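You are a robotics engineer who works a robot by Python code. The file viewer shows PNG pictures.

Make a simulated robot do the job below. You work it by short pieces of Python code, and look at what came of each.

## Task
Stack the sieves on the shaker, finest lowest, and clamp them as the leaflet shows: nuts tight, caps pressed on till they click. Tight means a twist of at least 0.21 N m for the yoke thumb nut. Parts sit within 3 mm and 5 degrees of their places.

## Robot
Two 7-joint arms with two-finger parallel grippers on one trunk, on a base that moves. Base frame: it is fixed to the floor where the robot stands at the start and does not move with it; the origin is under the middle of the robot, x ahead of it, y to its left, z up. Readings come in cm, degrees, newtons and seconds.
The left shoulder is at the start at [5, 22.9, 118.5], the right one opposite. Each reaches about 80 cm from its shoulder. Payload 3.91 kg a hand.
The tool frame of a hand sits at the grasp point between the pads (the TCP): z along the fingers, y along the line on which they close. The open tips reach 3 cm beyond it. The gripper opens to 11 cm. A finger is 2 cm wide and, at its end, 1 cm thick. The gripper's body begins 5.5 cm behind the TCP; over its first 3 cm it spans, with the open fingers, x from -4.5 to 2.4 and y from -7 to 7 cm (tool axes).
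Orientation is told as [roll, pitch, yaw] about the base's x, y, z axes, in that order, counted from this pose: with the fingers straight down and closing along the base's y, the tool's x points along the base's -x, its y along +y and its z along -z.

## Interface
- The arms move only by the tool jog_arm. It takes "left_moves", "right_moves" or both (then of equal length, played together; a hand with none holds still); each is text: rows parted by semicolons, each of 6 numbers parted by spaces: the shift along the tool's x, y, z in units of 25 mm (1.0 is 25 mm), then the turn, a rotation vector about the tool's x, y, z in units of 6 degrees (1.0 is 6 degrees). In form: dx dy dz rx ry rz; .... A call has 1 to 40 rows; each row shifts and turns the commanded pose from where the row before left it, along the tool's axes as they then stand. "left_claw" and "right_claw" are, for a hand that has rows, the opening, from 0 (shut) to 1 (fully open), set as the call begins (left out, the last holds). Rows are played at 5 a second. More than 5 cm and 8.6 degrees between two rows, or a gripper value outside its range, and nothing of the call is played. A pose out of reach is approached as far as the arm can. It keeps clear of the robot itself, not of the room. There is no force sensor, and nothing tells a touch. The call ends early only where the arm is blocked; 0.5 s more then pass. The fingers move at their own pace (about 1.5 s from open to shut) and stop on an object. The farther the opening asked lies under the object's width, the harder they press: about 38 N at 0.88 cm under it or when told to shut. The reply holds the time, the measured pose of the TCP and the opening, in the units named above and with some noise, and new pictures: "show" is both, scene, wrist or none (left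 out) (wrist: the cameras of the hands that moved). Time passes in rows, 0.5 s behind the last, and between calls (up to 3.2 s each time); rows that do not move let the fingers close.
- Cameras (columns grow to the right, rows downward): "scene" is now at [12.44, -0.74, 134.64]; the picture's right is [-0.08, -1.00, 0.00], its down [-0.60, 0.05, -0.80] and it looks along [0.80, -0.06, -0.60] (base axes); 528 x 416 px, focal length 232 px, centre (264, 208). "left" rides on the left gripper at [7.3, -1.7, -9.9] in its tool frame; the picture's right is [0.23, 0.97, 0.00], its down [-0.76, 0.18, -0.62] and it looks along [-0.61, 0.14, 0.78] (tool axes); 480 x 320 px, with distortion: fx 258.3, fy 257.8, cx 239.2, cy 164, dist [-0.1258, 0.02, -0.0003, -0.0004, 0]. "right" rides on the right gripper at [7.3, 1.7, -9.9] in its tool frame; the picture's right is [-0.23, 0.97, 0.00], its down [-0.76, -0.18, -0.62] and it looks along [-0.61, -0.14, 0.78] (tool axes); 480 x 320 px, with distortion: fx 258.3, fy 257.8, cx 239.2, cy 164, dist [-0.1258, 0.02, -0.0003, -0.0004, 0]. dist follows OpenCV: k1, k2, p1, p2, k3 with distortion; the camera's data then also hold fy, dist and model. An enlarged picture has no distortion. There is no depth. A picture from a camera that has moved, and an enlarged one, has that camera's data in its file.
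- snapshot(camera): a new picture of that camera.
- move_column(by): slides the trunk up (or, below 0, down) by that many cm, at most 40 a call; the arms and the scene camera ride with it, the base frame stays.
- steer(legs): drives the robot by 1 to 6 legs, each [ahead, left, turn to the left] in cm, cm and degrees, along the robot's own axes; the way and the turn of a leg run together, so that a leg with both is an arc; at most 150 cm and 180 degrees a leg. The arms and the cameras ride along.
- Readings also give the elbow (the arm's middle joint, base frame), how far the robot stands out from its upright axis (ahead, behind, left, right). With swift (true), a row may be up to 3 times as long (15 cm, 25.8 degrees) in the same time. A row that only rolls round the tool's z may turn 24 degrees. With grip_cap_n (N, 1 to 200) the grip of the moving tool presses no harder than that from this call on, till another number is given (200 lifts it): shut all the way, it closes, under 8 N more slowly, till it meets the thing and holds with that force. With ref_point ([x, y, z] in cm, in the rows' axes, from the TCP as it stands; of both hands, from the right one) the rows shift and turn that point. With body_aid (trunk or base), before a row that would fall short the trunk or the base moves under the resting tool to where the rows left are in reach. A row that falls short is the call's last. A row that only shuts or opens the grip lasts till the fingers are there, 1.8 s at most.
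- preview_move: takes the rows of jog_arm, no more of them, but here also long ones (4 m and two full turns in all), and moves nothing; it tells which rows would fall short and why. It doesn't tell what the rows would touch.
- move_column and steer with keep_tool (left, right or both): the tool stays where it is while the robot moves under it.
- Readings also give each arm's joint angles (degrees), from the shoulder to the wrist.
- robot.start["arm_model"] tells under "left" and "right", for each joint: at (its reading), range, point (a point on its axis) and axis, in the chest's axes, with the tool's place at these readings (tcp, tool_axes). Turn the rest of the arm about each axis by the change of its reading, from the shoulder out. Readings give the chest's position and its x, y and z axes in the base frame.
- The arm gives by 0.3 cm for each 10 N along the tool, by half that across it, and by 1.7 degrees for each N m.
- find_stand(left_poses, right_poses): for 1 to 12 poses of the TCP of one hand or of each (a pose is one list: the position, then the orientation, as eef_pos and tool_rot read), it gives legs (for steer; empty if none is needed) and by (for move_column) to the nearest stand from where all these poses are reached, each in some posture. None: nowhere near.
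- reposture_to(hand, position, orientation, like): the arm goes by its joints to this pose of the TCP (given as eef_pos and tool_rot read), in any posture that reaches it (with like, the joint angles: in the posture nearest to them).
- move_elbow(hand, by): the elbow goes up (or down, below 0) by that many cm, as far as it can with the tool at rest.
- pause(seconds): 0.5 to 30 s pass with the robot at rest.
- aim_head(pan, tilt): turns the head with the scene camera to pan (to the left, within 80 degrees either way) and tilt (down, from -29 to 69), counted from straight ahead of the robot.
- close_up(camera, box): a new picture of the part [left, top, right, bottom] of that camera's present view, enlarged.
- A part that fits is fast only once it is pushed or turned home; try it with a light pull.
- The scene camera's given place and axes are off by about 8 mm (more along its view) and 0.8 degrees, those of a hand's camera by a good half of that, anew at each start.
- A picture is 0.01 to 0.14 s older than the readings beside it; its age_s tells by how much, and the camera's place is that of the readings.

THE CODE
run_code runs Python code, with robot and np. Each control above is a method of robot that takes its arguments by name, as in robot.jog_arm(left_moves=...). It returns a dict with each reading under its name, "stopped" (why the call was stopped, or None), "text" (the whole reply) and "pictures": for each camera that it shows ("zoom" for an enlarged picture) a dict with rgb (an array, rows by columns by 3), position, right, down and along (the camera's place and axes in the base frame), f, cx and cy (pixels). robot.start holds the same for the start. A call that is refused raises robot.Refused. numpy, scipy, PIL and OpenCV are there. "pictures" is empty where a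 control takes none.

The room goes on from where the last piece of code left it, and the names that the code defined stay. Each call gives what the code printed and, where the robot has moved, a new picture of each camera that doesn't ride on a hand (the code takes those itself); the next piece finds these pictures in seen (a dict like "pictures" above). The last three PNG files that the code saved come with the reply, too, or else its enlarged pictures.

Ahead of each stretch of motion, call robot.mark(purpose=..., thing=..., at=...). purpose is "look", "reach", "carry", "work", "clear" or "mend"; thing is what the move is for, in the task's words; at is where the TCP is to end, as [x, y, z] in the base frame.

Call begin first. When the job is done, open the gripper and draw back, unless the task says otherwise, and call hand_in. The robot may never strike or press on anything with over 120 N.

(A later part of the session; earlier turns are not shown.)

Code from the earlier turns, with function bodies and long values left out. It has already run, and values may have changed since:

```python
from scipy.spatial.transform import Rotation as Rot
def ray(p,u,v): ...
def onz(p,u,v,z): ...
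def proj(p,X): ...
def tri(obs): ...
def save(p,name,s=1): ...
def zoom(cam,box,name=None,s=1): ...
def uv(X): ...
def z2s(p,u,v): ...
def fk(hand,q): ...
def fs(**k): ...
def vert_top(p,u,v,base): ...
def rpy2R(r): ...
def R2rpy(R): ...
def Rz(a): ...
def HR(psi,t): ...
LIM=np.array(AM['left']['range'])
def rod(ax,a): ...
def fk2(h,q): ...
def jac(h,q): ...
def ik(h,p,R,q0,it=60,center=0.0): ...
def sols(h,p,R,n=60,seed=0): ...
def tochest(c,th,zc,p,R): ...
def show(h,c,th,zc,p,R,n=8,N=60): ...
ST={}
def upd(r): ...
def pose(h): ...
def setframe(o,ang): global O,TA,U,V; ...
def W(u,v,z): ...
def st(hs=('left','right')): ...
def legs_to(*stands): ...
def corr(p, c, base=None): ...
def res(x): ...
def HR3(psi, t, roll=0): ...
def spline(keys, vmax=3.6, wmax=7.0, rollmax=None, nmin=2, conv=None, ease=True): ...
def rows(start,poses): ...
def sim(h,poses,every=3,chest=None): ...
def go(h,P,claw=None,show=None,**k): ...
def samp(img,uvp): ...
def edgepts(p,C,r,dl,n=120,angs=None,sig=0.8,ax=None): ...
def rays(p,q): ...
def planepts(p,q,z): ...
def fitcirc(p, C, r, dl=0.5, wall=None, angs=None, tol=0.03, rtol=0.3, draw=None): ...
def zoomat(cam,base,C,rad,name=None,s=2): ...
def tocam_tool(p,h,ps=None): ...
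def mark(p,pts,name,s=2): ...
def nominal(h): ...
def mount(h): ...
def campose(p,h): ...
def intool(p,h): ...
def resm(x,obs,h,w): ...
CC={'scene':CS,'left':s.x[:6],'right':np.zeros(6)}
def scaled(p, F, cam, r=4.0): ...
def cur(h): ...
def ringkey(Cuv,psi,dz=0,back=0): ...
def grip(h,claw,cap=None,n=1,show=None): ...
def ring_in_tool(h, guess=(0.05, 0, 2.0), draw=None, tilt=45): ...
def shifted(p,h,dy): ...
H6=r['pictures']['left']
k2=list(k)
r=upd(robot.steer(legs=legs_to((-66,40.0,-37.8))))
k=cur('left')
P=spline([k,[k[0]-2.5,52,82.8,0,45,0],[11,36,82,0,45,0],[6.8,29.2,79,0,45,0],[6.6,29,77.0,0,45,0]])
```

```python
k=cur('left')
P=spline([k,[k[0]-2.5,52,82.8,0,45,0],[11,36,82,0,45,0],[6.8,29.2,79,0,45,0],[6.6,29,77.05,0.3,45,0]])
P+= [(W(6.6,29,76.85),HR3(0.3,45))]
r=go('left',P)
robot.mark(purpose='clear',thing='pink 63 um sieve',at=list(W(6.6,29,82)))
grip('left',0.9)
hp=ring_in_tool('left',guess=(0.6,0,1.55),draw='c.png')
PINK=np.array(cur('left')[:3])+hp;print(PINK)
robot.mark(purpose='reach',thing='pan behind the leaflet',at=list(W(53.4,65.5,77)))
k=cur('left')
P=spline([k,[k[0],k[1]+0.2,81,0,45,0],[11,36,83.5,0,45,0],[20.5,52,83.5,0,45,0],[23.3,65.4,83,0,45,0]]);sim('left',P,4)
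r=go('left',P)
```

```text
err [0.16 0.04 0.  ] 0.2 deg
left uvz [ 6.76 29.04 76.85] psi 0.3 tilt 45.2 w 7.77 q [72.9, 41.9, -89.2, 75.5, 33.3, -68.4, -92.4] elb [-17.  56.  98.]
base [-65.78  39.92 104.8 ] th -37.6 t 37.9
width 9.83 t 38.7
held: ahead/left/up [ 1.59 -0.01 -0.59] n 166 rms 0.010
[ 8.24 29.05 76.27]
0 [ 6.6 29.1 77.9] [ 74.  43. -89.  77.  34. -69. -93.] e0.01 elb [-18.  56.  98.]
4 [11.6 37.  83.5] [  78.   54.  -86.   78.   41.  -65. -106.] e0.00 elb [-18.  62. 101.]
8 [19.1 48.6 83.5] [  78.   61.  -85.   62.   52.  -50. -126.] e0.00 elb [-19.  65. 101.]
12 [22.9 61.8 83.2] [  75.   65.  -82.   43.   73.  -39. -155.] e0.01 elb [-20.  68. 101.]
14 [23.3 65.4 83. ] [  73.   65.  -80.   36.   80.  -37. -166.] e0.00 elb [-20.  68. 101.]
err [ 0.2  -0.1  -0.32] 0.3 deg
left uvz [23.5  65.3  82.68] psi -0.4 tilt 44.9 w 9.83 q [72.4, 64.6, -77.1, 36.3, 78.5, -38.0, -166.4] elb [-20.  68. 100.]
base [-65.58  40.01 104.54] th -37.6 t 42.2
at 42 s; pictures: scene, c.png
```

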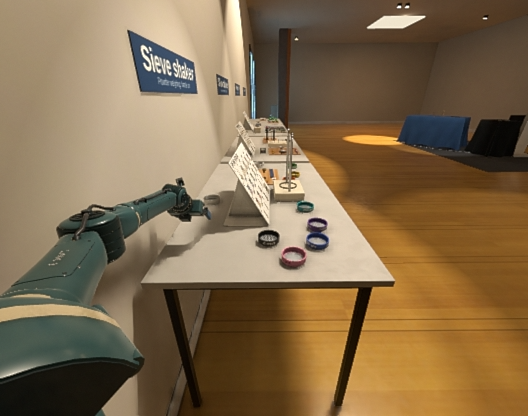

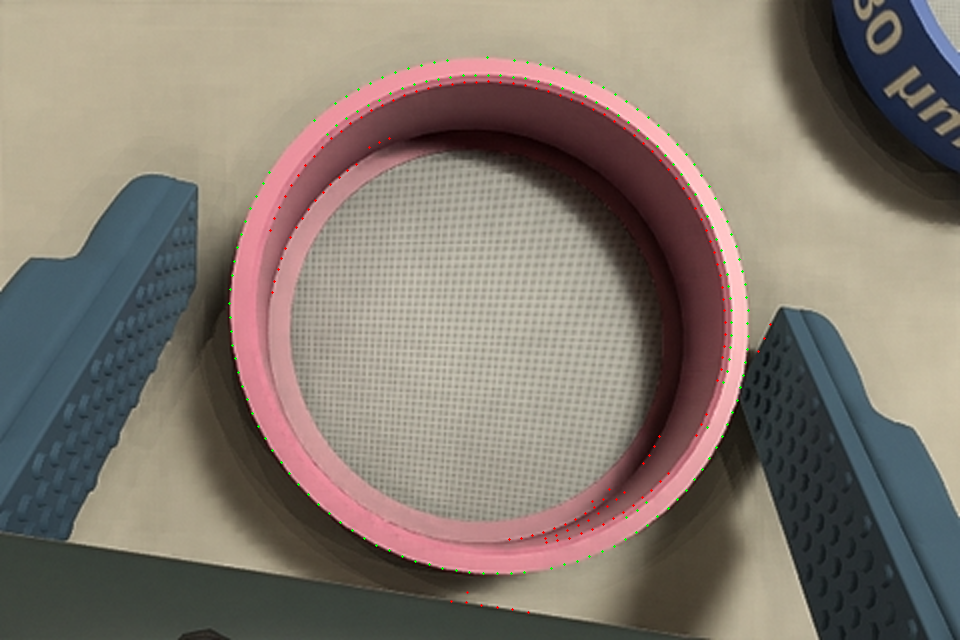

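```python
def ring_world(h,Cuv,draw=None,dl=0.6):
    base=robot.snapshot(camera=h)['pictures'][h];C=W(*Cuv);Z=corr(zoomat(h,corr(base,CC[h]),C,5.4),CC[h])
    F=fitcirc(Z,C,4.0,dl,wall=0.3,draw=draw,rtol=.3)
    F=fitcirc(Z,F[0],F[1],0.25,wall=0.3,draw=draw,rtol=.1)
    o=Z['position'];C=o+(F[0]-o)*4.0/F[1];P_,R=campose(base,h)
    print('ring',uv(C),'rel tcp',uv(C)-uv(P_),'n',F[2]['n'],'rms %.3f'%F[2]['rms']);return uv(C),uv(C)-uv(P_)
r=upd(robot.steer(legs=legs_to((-35.3,40.0,-37.6))));st(('left',))
PAN,rel=ring_world('left',[54.88,65.45,76.3],draw='a.png')
```

```text
left uvz [53.69 65.08 82.73] psi -0.1 tilt 44.7 w 9.83 q [72.5, 64.6, -77.2, 36.4, 78.3, -38.2, -166.2] elb [ 11.  68. 101.]
base [-35.47  40.05 104.47] th -37.9 t 44.6
ring [54.79 65.57 76.18] rel tcp [ 1.17  0.57 -6.52] n 214 rms 0.012
at 45 s; pictures: scene, a.png
```

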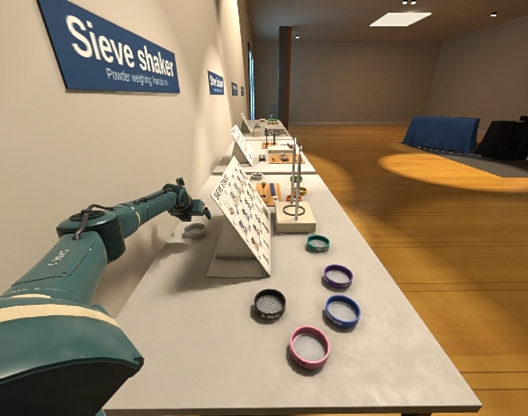

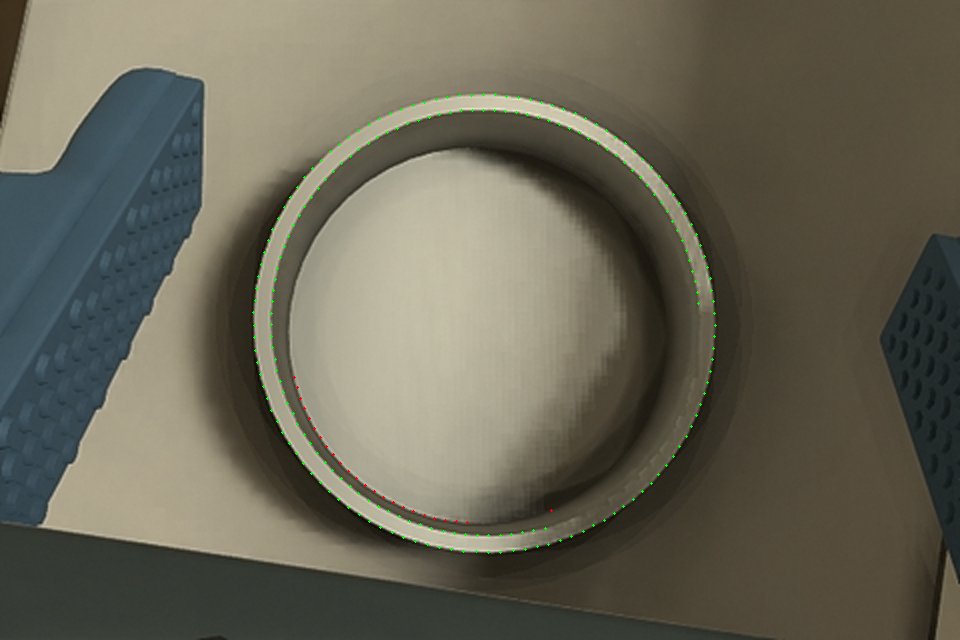

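```python
g=zoom('scene',[265,185,325,235],'a.png',2);g2=zoom('scene',[245,165,305,215],'b.png',2)
```

```text
at 45 s; pictures: a.png, b.png
```

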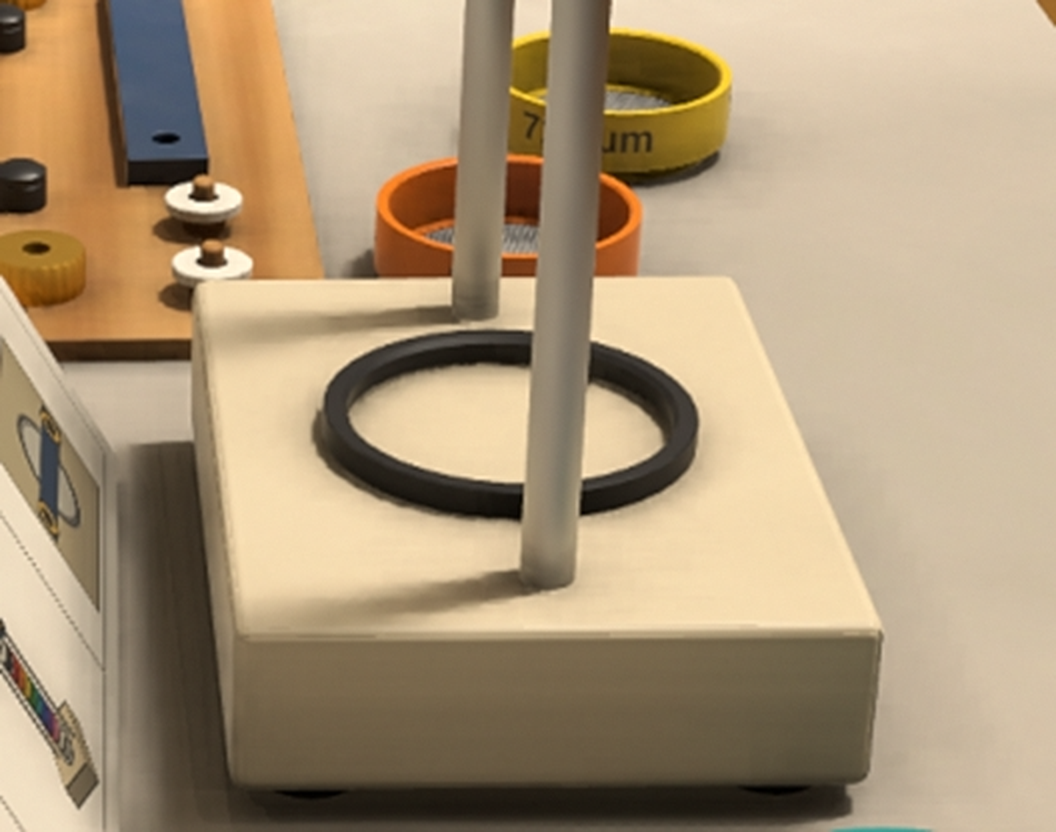

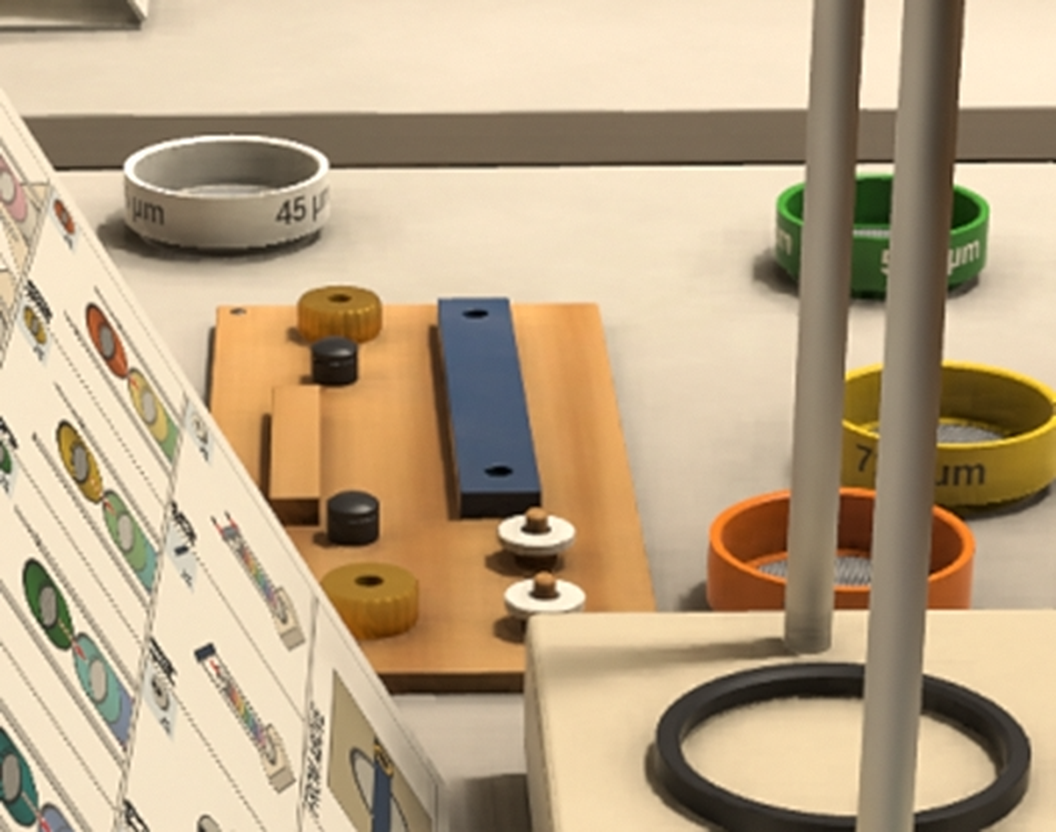

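```python
g=zoom('scene',[170,150,350,290],'a.png',2);g2=zoom('scene',[205,150,295,220],'b.png',2);save(robot.snapshot(camera='left')['pictures']['left'],'c.png',2)
```

```text
at 45 s; pictures: a.png, b.png, c.png
```

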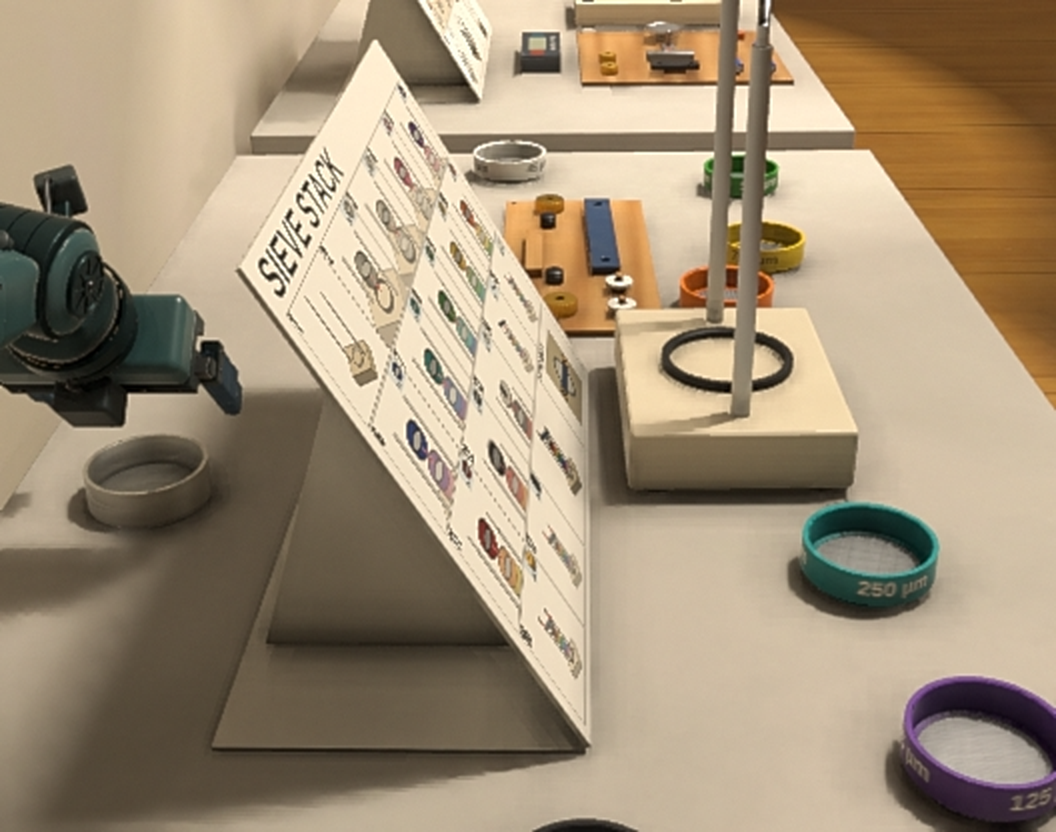

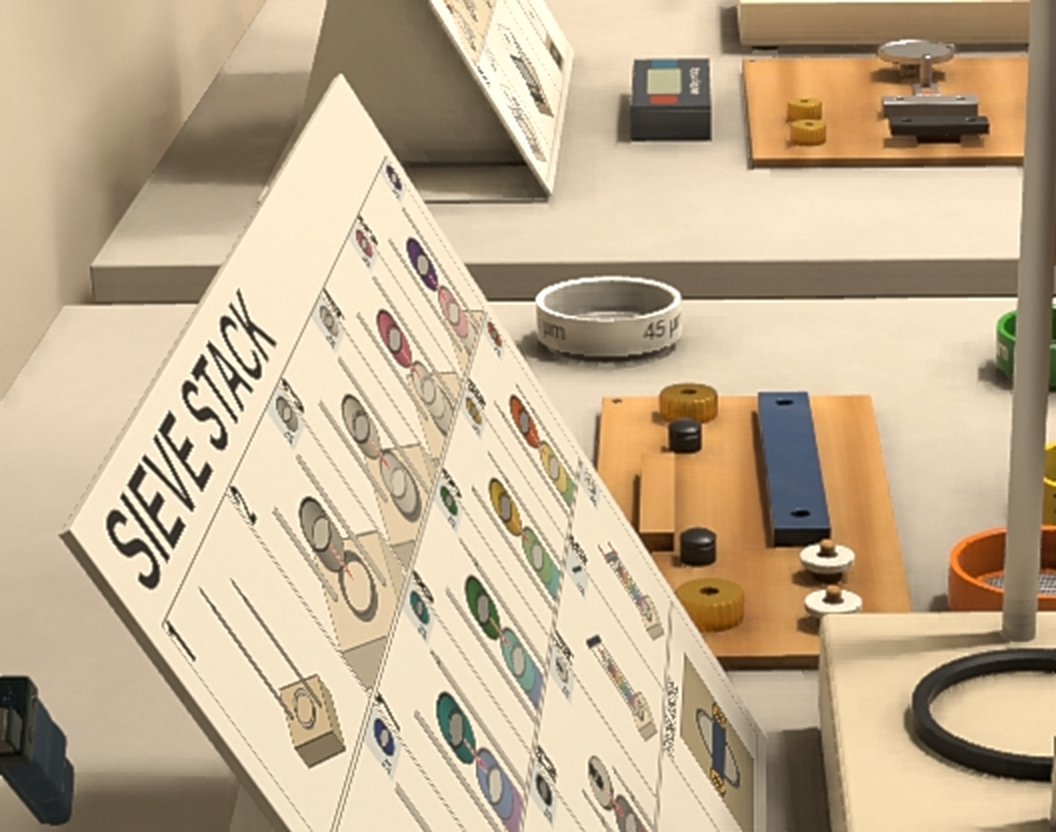

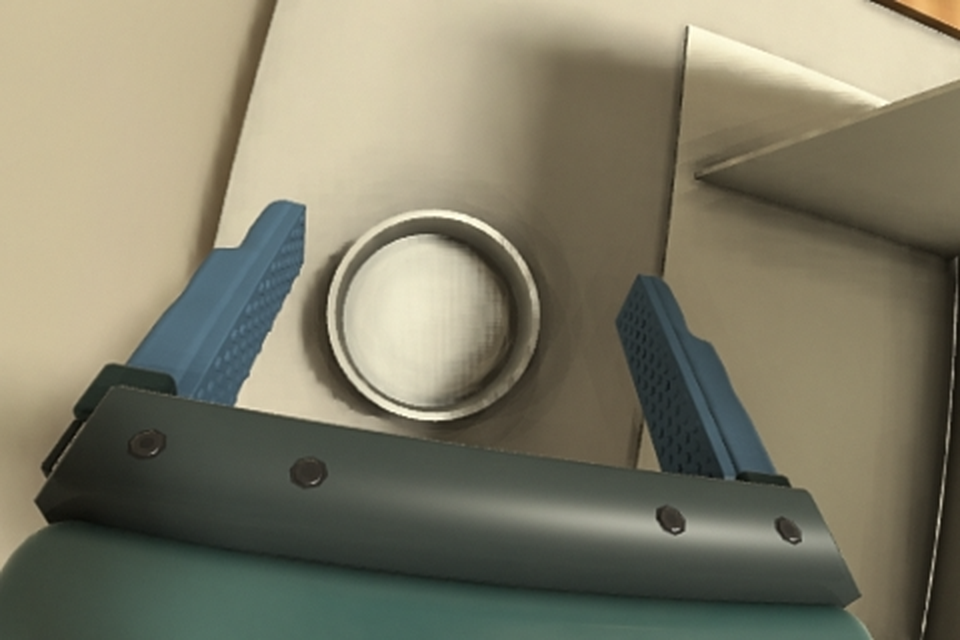

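```python
def grasp_ring(h,rel,psi,depth=0.9,ahead=1.45,vmax=1.8,claw=None):
    k=cur(h);C=np.array(k[:3])+rel;d=np.array([np.cos(np.radians(psi)),np.sin(np.radians(psi)),0])
    T=C-ahead*d+[0,0,depth];mid=T+[0,0,0.55*(k[2]-T[2])]
    return go(h,spline([k,list(mid)+[psi,45,0],list(T)+[psi,45,0]],vmax=vmax),claw=claw)
grasp_ring('left',rel,0.0,depth=0.92)
hp=ring_in_tool('left',guess=(0.4,0,1.7))
assert abs(hp[1])<0.5 and -1.2<hp[2]<-0.6
grip('left',0.62)
hp=ring_in_tool('left',guess=(0.4,0,1.7));ZG=cur('left')[2]
robot.mark(purpose='carry',thing='pan to the shaker',at=list(W(66,24,81.5)))
k=cur('left');k2=list(k);k2[2]+=5.5
r=go('left',spline([k,k2],vmax=1.3))
hp=ring_in_tool('left',guess=(0.4,0,1.7),draw='a.png');print(ZG)
```

```text
err [ 0.06 -0.03  0.14] 0.3 deg
left uvz [53.47 65.63 77.27] psi -0.2 tilt 44.8 w 9.83 q [65.0, 60.3, -74.3, 28.8, 83.9, -31.8, -172.0] elb [11. 66. 97.]
base [-35.42  40.05 104.47] th -37.9 t 46.1
held: ahead/left/up [ 1.32  0.07 -0.99] n 240 rms 0.012
width 7.8 t 46.9
held: ahead/left/up [ 1.33 -0.01 -0.96] n 229 rms 0.014
err [-0.07 -0.17 -0.17] 0.1 deg
left uvz [53.41 65.49 82.55] psi -0.3 tilt 45.2 w 7.79 q [70.5, 66.1, -74.8, 38.5, 76.9, -37.8, -165.3] elb [ 10.  69. 100.]
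base [-35.42  40.05 104.47] th -37.9 t 48.6
held: ahead/left/up [ 1.33 -0.01 -0.96] n 212 rms 0.014
77.22
at 49 s; pictures: scene, a.png
```

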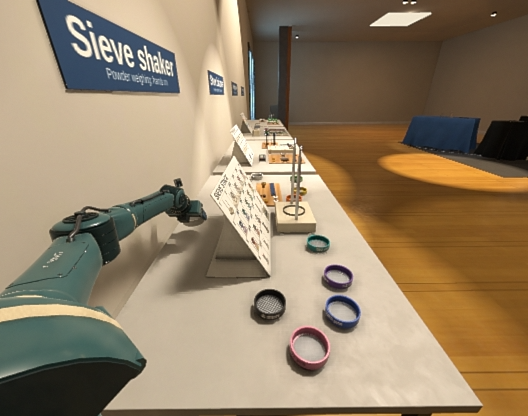

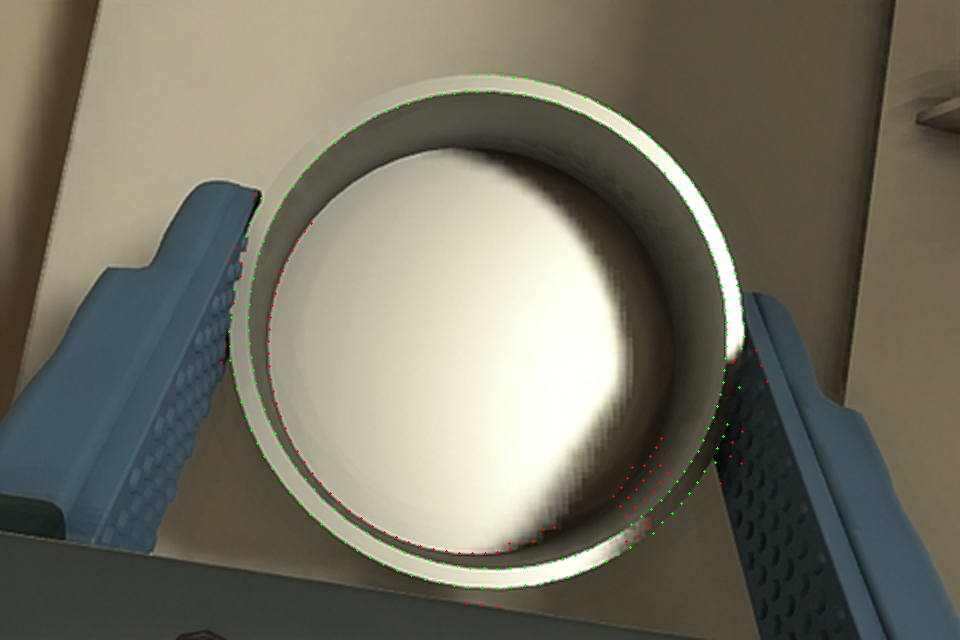

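```python
def legs_to(*stands):
    c=np.array(ST['chest position'][:2]);ax=ST['chest axes'][0];hd=np.degrees(np.arctan2(ax[1],ax[0]));out=[]
    for u,v,th in stands:
        g=W(u,v,0)[:2];dt=(th+TA-hd+180)%360-180;d=Rz(-hd-dt/2)[:2,:2]@(g-c)/np.sinc(dt/360)
        out.append([round(float(d[0]),2),round(float(d[1]),2),round(float(dt),2)]);c=g;hd=th+TA
    return out
r=upd(robot.steer(legs=legs_to((-66,39.8,-37.9))));st(('left',))
r=upd(robot.move_column(by=12));
r=upd(robot.aim_head(pan=-5,tilt=38));st()
def simq(h,poses,q,c,th,every=0,name=''):
    Q=Rz(th+TA);c=W(*c);mm=99;em=0;dq=0;E=[]
    for i,(p,R) in enumerate(poses):
        q0=np.array(q,float);q,e,pts=ik(h,Q.T@(p-c),Q.T@R,q0);m=np.minimum(q-LIM[:,0],LIM[:,1]-q);mm=min(mm,m.min());em=max(em,e);dq=max(dq,abs(q-q0).max());E.append(uv(Q@pts[3]+c))
        if every and i%every==0: print('  ',i,uv(p).round(1),q.round(0),'e%.2f'%e,'elb',E[-1].round(0))
    E=np.array(E)
    if name is not None: print(name,'n',len(poses),'q',q.round(0),'margin %.0f err %.2f step %.0f'%(mm,em,dq),'elb',E[-1].round(0),'lowest %.0f'%E[:,2].min())
    return q
```

```text
left uvz [22.94 64.49 82.67] psi -0.9 tilt 45.2 w 7.79 q [70.5, 66.1, -74.8, 38.5, 76.9, -37.7, -165.3] elb [-20.  68. 100.]
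base [-65.95  39.79 104.56] th -38.1 t 51.1
left uvz [22.99 64.61 94.66] psi -0.9 tilt 45.2 w 7.79 q [70.8, 66.2, -75.4, 38.5, 77.2, -37.7, -165.3] elb [-20.  68. 112.]
right uvz [-48.17   2.35  97.46] psi 51.8 tilt 0.1 w 10.99 q [57.5, 44.1, -51.7, 122.9, -102.7, 113.7, -111.6] elb [-73. -10. 105.]
base [-66.24  39.91 116.48] th -38.1 t 54.7
at 55 s; pictures: scene
```

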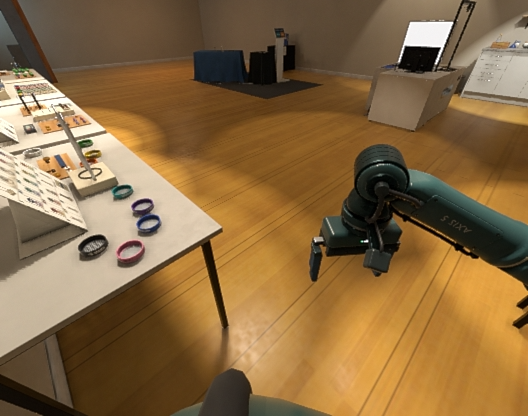

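```python
S6=seen['scene'];print(uv(onz(S6,518,326,0)),uv(onz(S6,518,305,0)))
CB=(70,-19,116.5);TH=90
def rk(u,v,z,psi,t=45,roll=0): return [u,v,z,psi,t,roll]
# left: retract at the present stand
def body2uv(x,y,c,th): return list(np.array(c[:2])+Rz(th)[:2,:2]@[x,y])
c0=uv(np.array(ST['chest position']));th0=-38.1
kL=[cur('left'),[19,46,94,-6,45,0],[-8,26,93,-25,45,0],body2uv(38,12,c0,th0)+[92,th0,45,0]]
PL=spline(kL,vmax=4.5);ql=simq('left',PL,ST['left_joint angles'],c0,th0,every=3,name='left carry')
home={'left':rk(58,19,92,90),'right':rk(88,17,95,90)}
def cycle(h,q,start,ring,psi,zs,psis=90,name=''):
    d=np.array([np.cos(np.radians(psi)),np.sin(np.radians(psi))]);T=np.array(ring)-1.45*d
    pre=rk(66,14,zs+3,psis);pl=rk(66,24,zs,psis)
    q=simq(h,spline([start,rk(*T,84,psi),rk(*T,77.2,psi)]),q,CB,TH,name=name+' pick')
    q=simq(h,spline([rk(*T,77.2,psi),rk(*T,84,psi),pre,rk(66,24,zs+2,psis),pl]),q,CB,TH,name=name+' place')
    q=simq(h,spline([pl,pre]),q,CB,TH,name=None)
    return q,pre
q=simq('left',spline([home['left'],rk(66,24,82,90),rk(66,14,85,90)]),ql,CB,TH,name='pan');s_=rk(66,14,85,90)
for nm,ring,psi,zs in (('pink',(8.2,29),120,86),('purple',(30,17),110,88),('blue',(18,19),115,90),('teal',(47,19),90,92),('black',(20,37),110,103)):
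    q,s_=cycle('left',q,s_,ring,psi,zs,name=nm)
kR=[cur('right')[:3]+[th0,0,180],body2uv(37,-20,c0,th0)+[96,th0,22,90],body2uv(36,-18,c0,th0)+[95,th0,45,0]]
print(kR,np.degrees(Rot.from_matrix(HR3(*kR[0][3:]).T@pose('right')[1]).magnitude()))
for sg in(1,-1):
    kk=[list(k) for k in kR]
    for k in kk:k[5]*=sg
    qr=simq('right',spline(kk),ST['right_joint angles'],c0,th0,name='right roll %d'%sg)
    if abs(qr[6])<165:
        q=qr;s_=home['right']
        for nm,ring,psi,zs in (('white',(124,43),65,84),('green',(120,18),60,95),('yellow',(99,18),90,97),('orange',(87,23),90,99),('red',(112,52),75,101)):
            q,s_=cycle('right',q,s_,ring,psi,zs,name=nm)
```

```text
[-109.42 -114.66    0.  ] [-107.7  -131.05    0.  ]
   0 [23.  63.3 94.6] [  72.   65.  -76.   38.   76.  -38. -164.] e0.00 elb [-20.  67. 112.]
   3 [20.9 51.4 94.2] [  74.   61.  -81.   53.   60.  -43. -141.] e0.01 elb [-19.  65. 112.]
   6 [15.1 39.7 93.8] [  75.   57.  -83.   69.   48.  -51. -123.] e0.00 elb [-19.  63. 112.]
   9 [ 5.3 31.  93.4] [  74.   55.  -84.   89.   39.  -61. -110.] e0.00 elb [-19.  62. 111.]
   12 [-6.8 26.1 93. ] [ 72.  53. -86. 109.  32. -72. -99.] e0.00 elb [-18.  61. 110.]
   15 [-19.9  25.9  92.5] [ 68.  50. -90. 130.  24. -84. -90.] e0.00 elb [-19.  60. 109.]
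   18 [-28.9  25.9  92. ] [ 65.  42. -94. 139.  17. -97. -85.] e0.00 elb [-19.  56. 106.]
left carry n 19 q [ 65.  42. -94. 139.  17. -97. -85.] margin 5 err 0.01 step 9 elb [-19.  56. 106.] lowest 106
pan n 9 q [  53.   22. -103.  129.    4. -106.  -77.] margin 7 err 0.01 step 7 elb [37.  9. 99.] lowest 99
pink pick n 21 q [  58.   75. -101.   76.   19.  -22.  -85.] margin 8 err 0.02 step 9 elb [ 18.  -6. 111.] lowest 99
pink place n 24 q [ 63.  24. -98. 117.  15. -90. -82.] margin 3 err 0.02 step 9 elb [ 36.  12. 103.] lowest 102
purple pick n 15 q [  50.   80. -108.  122.  -12.  -57.  -63.] margin 0 err 1.12 step 8 elb [ 17.  -9. 111.] lowest 102
purple place n 18 q [ 56.  25. -88. 119.  12. -95. -91.] margin 0 err 1.52 step 8 elb [ 36.  10. 100.] lowest 99
blue pick n 18 q [ 36.  87. -89. 107.  -8. -37. -64.] margin 0 err 2.04 step 9 elb [ 16. -12. 114.] lowest 99
blue place n 21 q [ 63.  25. -91. 121.  17. -96. -88.] margin 0 err 2.44 step 19 elb [ 36.  12. 103.] lowest 96
teal pick n 11 q [  53.   60. -111.  125.  -11.  -66.  -75.] margin 0 err 0.77 step 9 elb [ 21.  -1. 106.] lowest 104
teal place n 14 q [  83.   22. -107.  122.   31.  -90.  -72.] margin 0 err 0.51 step 18 elb [ 37.  15. 112.] lowest 105
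black pick n 19 q [  72.   62. -115.   77.   20.  -27.  -84.] margin 1 err 0.00 step 8 elb [ 21.   1. 111.] lowest 111
black place n 24 q [ 98.  24. -98. 127.  50. -93. -76.] margin 0 err 0.73 step 8 elb [ 37.  15. 120.] lowest 111
[[np.float64(-48.165506635601105), np.float64(2.3469278931970243), np.float64(97.46), -38.1, 0, 180], [np.float64(-49.465330925365784), np.float64(1.342337718078987), 96, -38.1, 22, 90], [np.float64(-49.018194197045624), np.float64(3.5332436371424123), 95, -38.1, 45, 0]] 0.11661903397880323
right roll 1 n 29 q [ 150.  -23. -147.  144. -134.   48. -172.] margin 0 err 8.60 step 29 elb [-56.  20. 140.] lowest 105
right roll -1 n 29 q [  37.   49.  -59.  144. -163.   99.   71.] margin 0 err 2.59 step 14 elb [-80.  -7. 100.] lowest 93
white pick n 17 q [  39.   47.  -45.   53. -147.   34.   40.] margin 0 err 2.23 step 10 elb [114.   1. 100.] lowest 100
white place n 26 q [  66.    8. -104.  103. -161.   90.  105.] margin 0 err 0.02 step 20 elb [ 95.  14. 104.] lowest 100
green pick n 19 q [ -17.    9.   33.  111. -164.   56.    3.] margin 0 err 3.13 step 180 elb [ 99. -21.  87.] lowest 87
green place n 23 q [  84.    8. -100.  112. -143.   95.  107.] margin 0 err 3.42 step 40 elb [ 95.  17. 113.] lowest 88
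yellow pick n 15 q [ -22.  -16.   23.  125. -163.   60.  -33.] margin 0 err 3.59 step 101 elb [ 85. -23.  88.] lowest 87
yellow place n 18 q [ 113.   -2. -120.  113. -123.   74.  126.] margin 0 err 2.83 step 119 elb [ 90.  15. 128.] lowest 87
orange pick n 13 q [  90.   22. -147.  118. -164.   70.  137.] margin 0 err 2.10 step 7 elb [103.  15. 115.] lowest 115
orange place n 16 q [ 111.    2. -114.  114. -123.   79.  121.] margin 0 err 1.92 step 7 elb [ 92.  15. 127.] lowest 116
red pick n 22 q [  74.   27. -131.   32.  -98.   13.   54.] margin 12 err 0.01 step 10 elb [106.  13. 108.] lowest 108
red place n 25 q [ 113.    3. -112.  114. -120.   80.  119.] margin 10 err 0.02 step 11 elb [ 93.  15. 128.] lowest 109
at 55 s; pictures: none, as the robot has not moved
```

```python
kL=[cur('left'),[19,46,94,-6,45,0],[-3,31,93,-22,45,0],body2uv(42,22,c0,th0)+[92,th0+8,45,0]]
PL=spline(kL,vmax=4.5);ql=simq('left',PL,ST['left_joint angles'],c0,th0,every=0,name='left carry')
stands=[(-32,-30,-25),(30,-50,25),(76,-27,90)]
LG=legs_to(*stands);print(LG)
def basepath(legs,n=8):
    c=uv(np.array(ST['chest position']))[:2];ax=ST['chest axes'][0];th=np.degrees(np.arctan2(ax[1],ax[0]))-TA;out=[]
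    for a_,l_,t_ in legs:
        for i in range(1,n+1):
            s_=i/n;out.append((c+Rz(th+t_*s_/2)[:2,:2]@[a_*s_,l_*s_]*np.sinc(t_*s_/360),th+t_*s_))
        c,th=out[-1]
    return out
el=fk2('left',ql)[2][3]
for c,th in basepath(LG,6):
    print(c.round(0),'%.0f'%th,'leg %.0f'%np.linalg.norm(c-[2,6]),'Lring',np.round(body2uv(43.5,22,c,th)),'Lelb',np.round(body2uv(el[0],el[1],c,th)),'R',np.round(body2uv(37.3,-18.3,c,th)))
```

```text
left carry n 17 q [ 65.  60. -90. 137.  20. -83. -89.] margin 7 err 0.01 step 8 elb [-20.  66. 109.] lowest 109
[[65.98, -41.64, 13.29], [64.01, -20.65, 50.0], [46.57, -27.91, 65.0]]
[-62.  28.] -36 leg 67 Lring [-14.  20.] Lelb [-16.  55.] R [-42.  -9.]
[-57.  16.] -34 leg 59 Lring [-8. 10.] Lelb [-12.  45.] R [-36. -20.]
[-51.   4.] -32 leg 53 Lring [-3. -0.] Lelb [-8. 35.] R [-29. -31.]
[-45.  -8.] -29 leg 49 Lring [  3. -10.] Lelb [-3. 25.] R [-22. -42.]
[-39. -19.] -27 leg 48 Lring [ 10. -19.] Lelb [ 2. 15.] R [-14. -52.]
[-32. -30.] -25 leg 50 Lring [ 17. -28.] Lelb [7. 6.] R [ -6. -62.]
[-23. -37.] -17 leg 50 Lring [ 25. -28.] Lelb [10.  4.] R [  7. -65.]
[-14. -43.] -8 leg 51 Lring [ 33. -27.] Lelb [14.  3.] R [ 21. -66.]
[ -3. -47.] -0 leg 53 Lring [ 40. -25.] Lelb [17.  2.] R [ 34. -65.]
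[  8. -50.] 8 leg 56 Lring [ 48. -21.] Lelb [21.  2.] R [ 47. -62.]
[ 19. -51.] 17 leg 59 Lring [ 54. -17.] Lelb [24.  2.] R [ 60. -57.]
[ 30. -50.] 25 leg 63 Lring [ 60. -12.] Lelb [28.  3.] R [ 72. -51.]
[ 39. -50.] 36 leg 67 Lring [61. -7.] Lelb [27.  1.] R [ 80. -43.]
[ 48. -48.] 47 leg 71 Lring [62. -2.] Lelb [26. -0.] R [ 87. -34.]
[ 56. -45.] 57 leg 75 Lring [61.  3.] Lelb [26. -2.] R [ 92. -24.]
[ 64. -40.] 68 leg 77 Lring [60.  8.] Lelb [26. -3.] R [ 95. -13.]
[ 71. -34.] 79 leg 80 Lring [57. 13.] Lelb [27. -5.] R [96. -1.]
[ 76. -27.] 90 leg 81 Lring [54. 16.] Lelb [27. -6.] R [94. 10.]
at 55 s; pictures: none, as the robot has not moved
```

```python
r=go('left',PL)
assert not r['stopped']
r=upd(robot.steer(legs=legs_to(*stands)));st()
S7=r['pictures']['scene'];save(S7,'a.png',2)
hp=ring_in_tool('left',guess=(0.4,0,1.7))
```

```text
err [-0.22 -0.05  0.1 ] 0.2 deg
left uvz [-19.83  31.26  92.1 ] psi -30.0 tilt 45.2 w 7.79 q [62.3, 59.9, -87.6, 137.1, 19.3, -84.1, -89.8] elb [-20.  66. 109.]
base [-65.96  39.91 116.65] th -38.1 t 58.9
left uvz [54.46 15.15 92.05] psi 96.5 tilt 45.2 w 7.79 q [62.3, 60.0, -87.6, 137.0, 19.3, -84.0, -89.8] elb [ 27.  -6. 109.]
right uvz [94.54  9.56 97.72] psi 10.1 tilt 0.0 w 10.99 q [57.3, 44.1, -51.9, 122.9, -102.9, 113.5, -111.7] elb [119.  -3. 105.]
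base [ 75.05 -27.26 116.65] th 88.3 t 69.2
held: ahead/left/up [ 1.34 -0.01 -0.99] n 170 rms 0.018
at 69 s; pictures: scene, a.png
```

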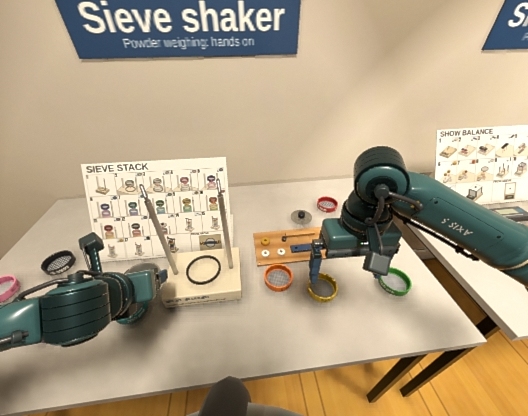

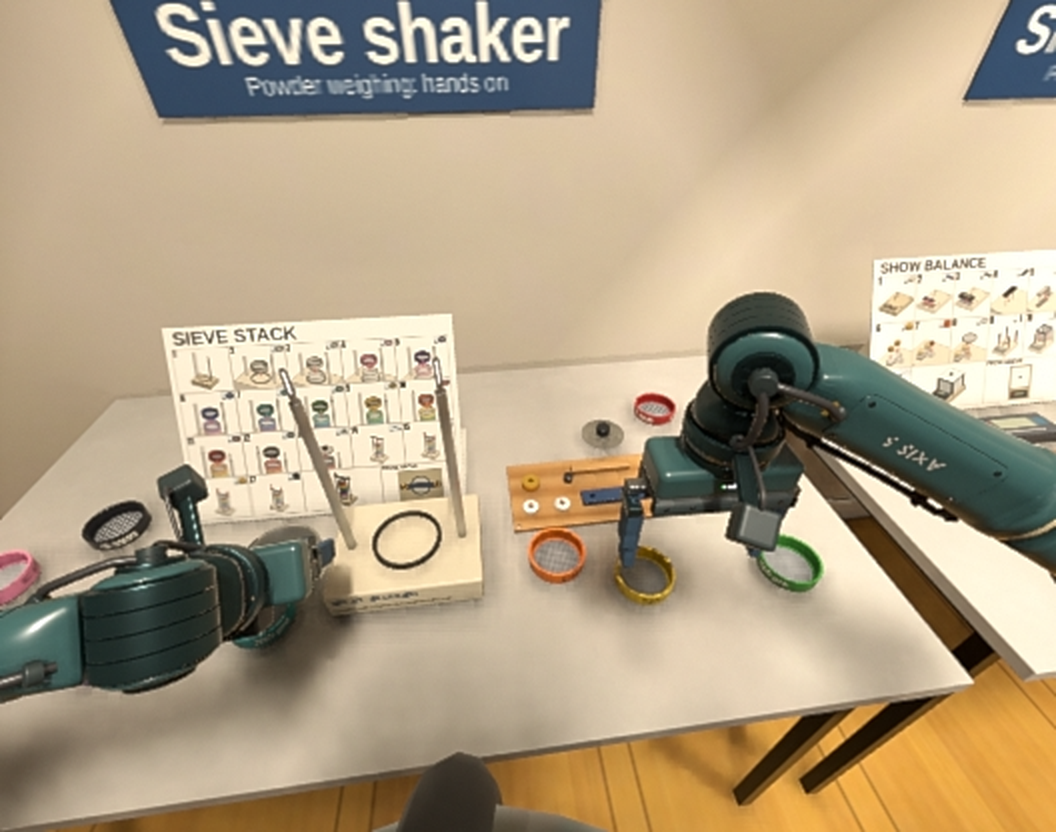

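```python
g=zoom('scene',[80,155,235,265],'a.png',2);g=zoom('scene',[160,205,240,260],'b.png',2);g=zoom('scene',[88,205,178,268],'c.png',2)
```

```text
at 69 s; pictures: a.png, b.png, c.png
```

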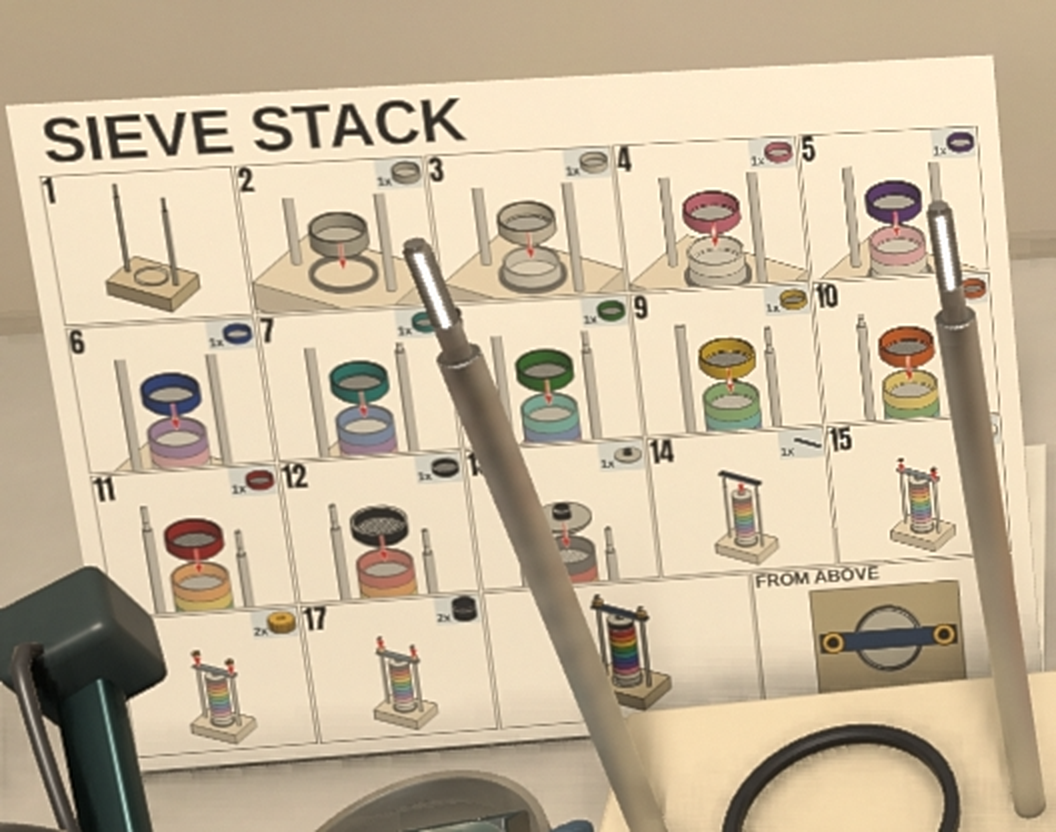

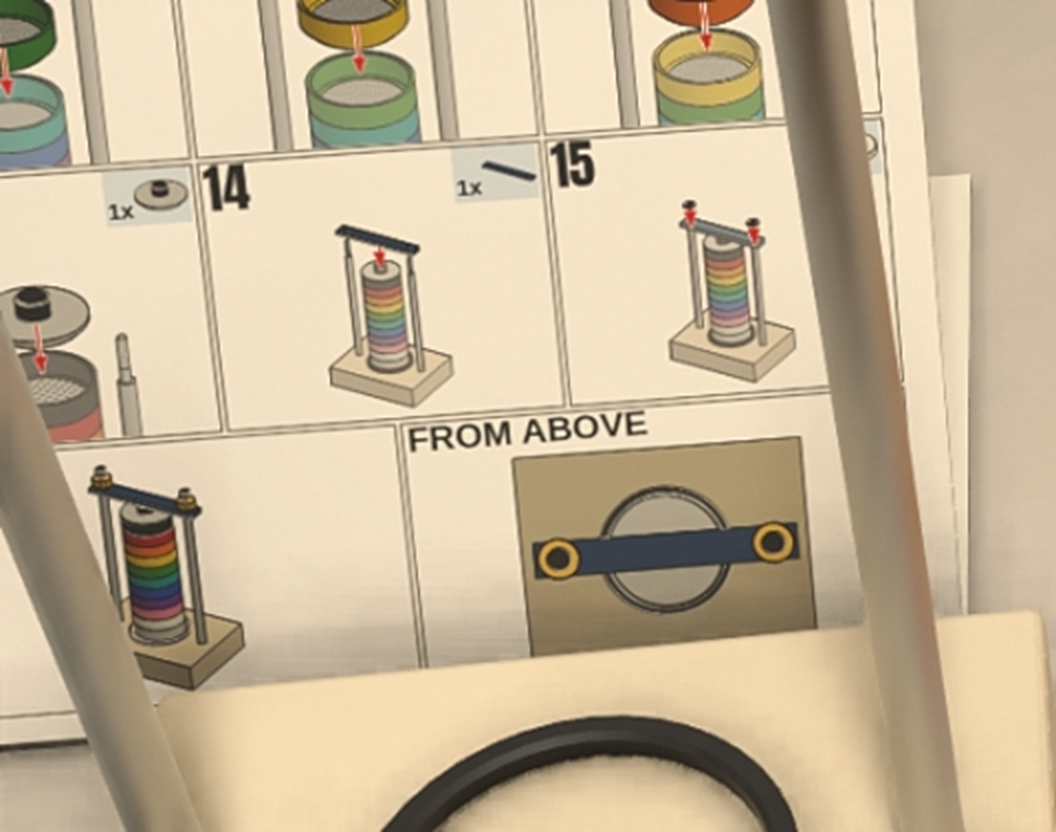

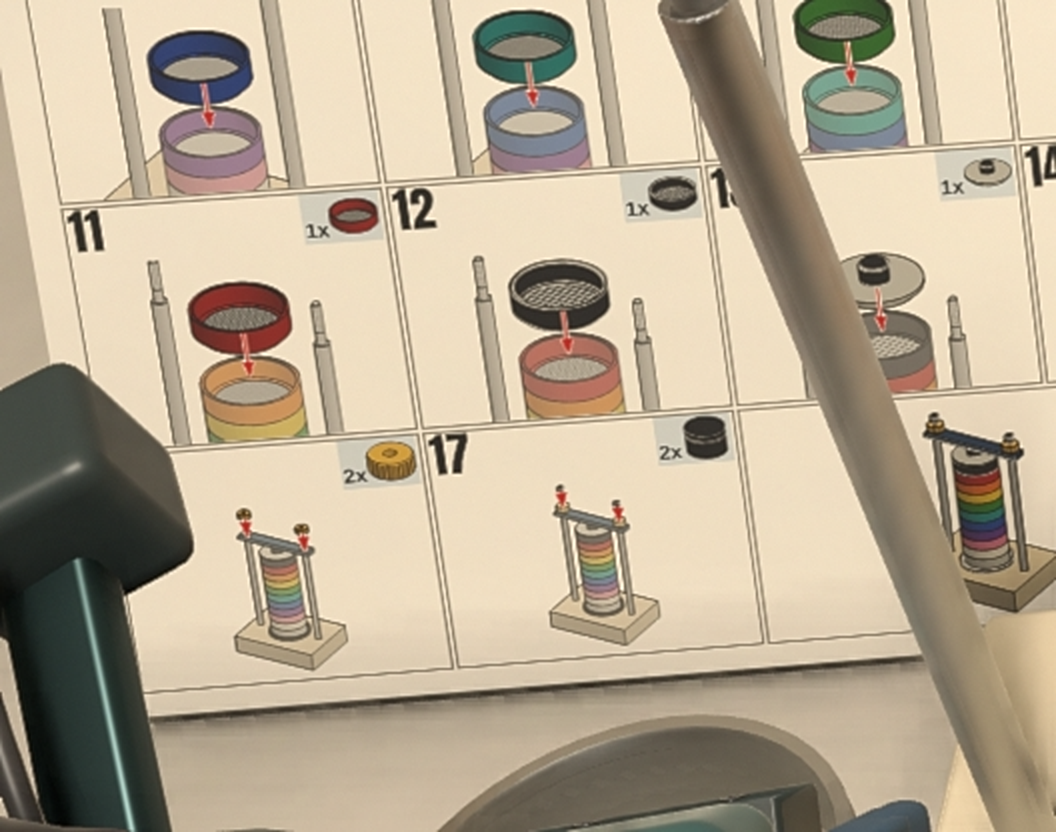

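```python
q1=zoom('scene',[155,235,250,312],'a.png',2);q2=zoom('scene',[248,190,346,268],'b.png',2);q3=zoom('scene',[130,170,235,230],'c.png',2)
```

```text
at 69 s; pictures: a.png, b.png, c.png
```

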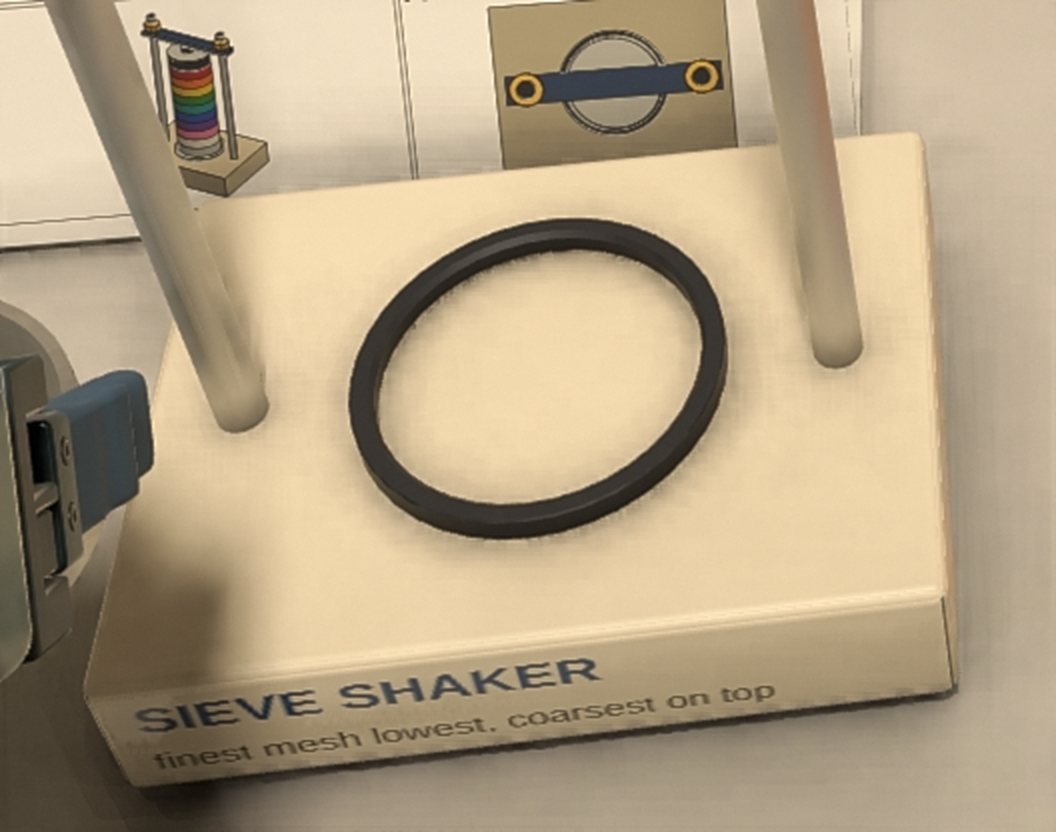

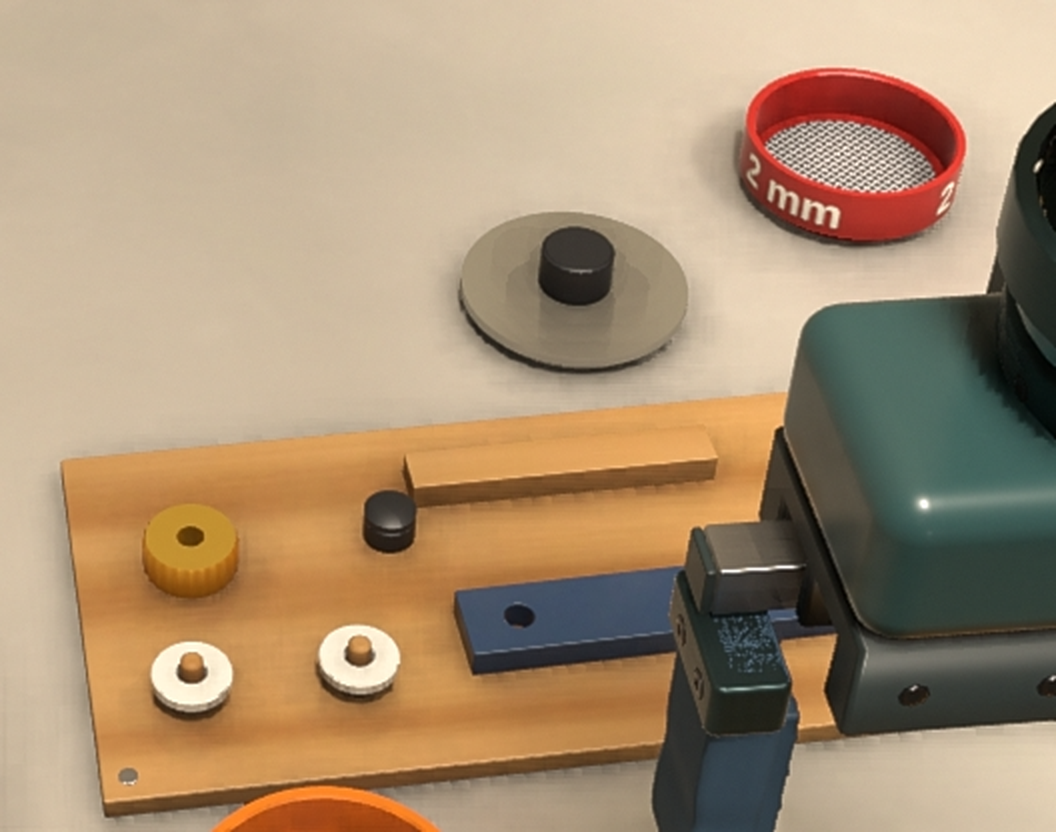

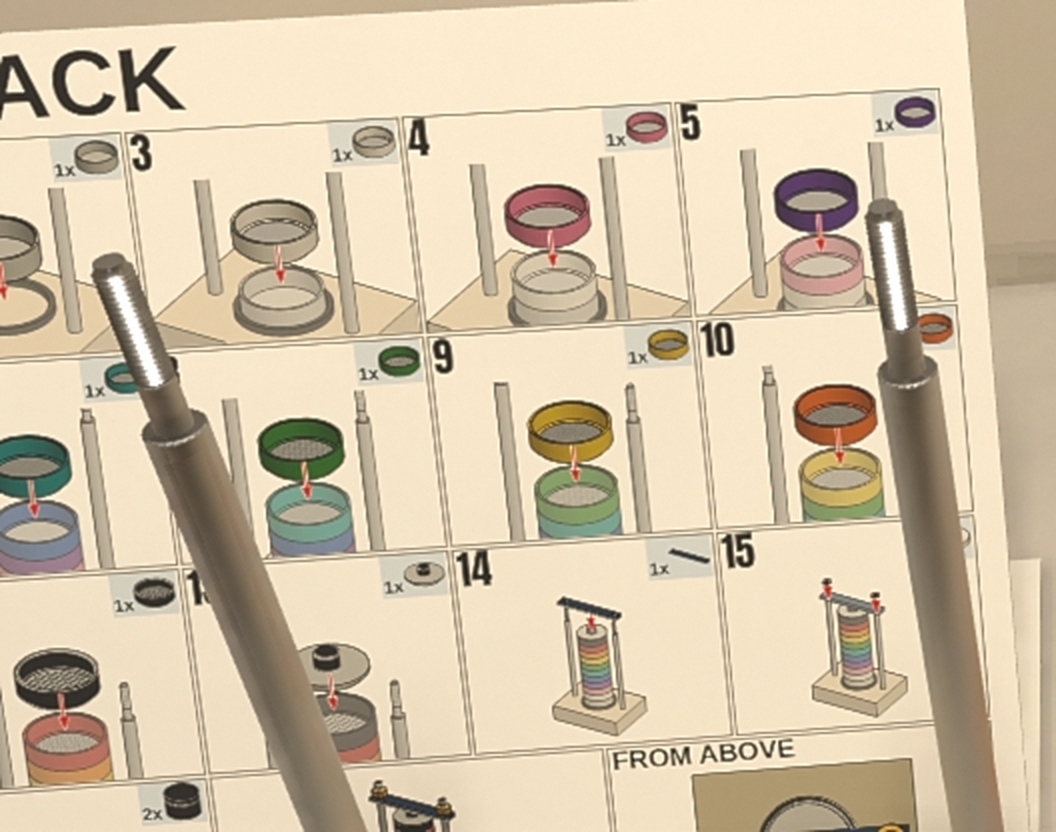

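```python
q4=zoom('scene',[0,235,90,306],'a.png',2);q5=zoom('scene',[255,245,345,316],'b.png',2);q6=zoom('scene',[350,245,440,316],'c.png',2)
```

```text
at 69 s; pictures: a.png, b.png, c.png
```

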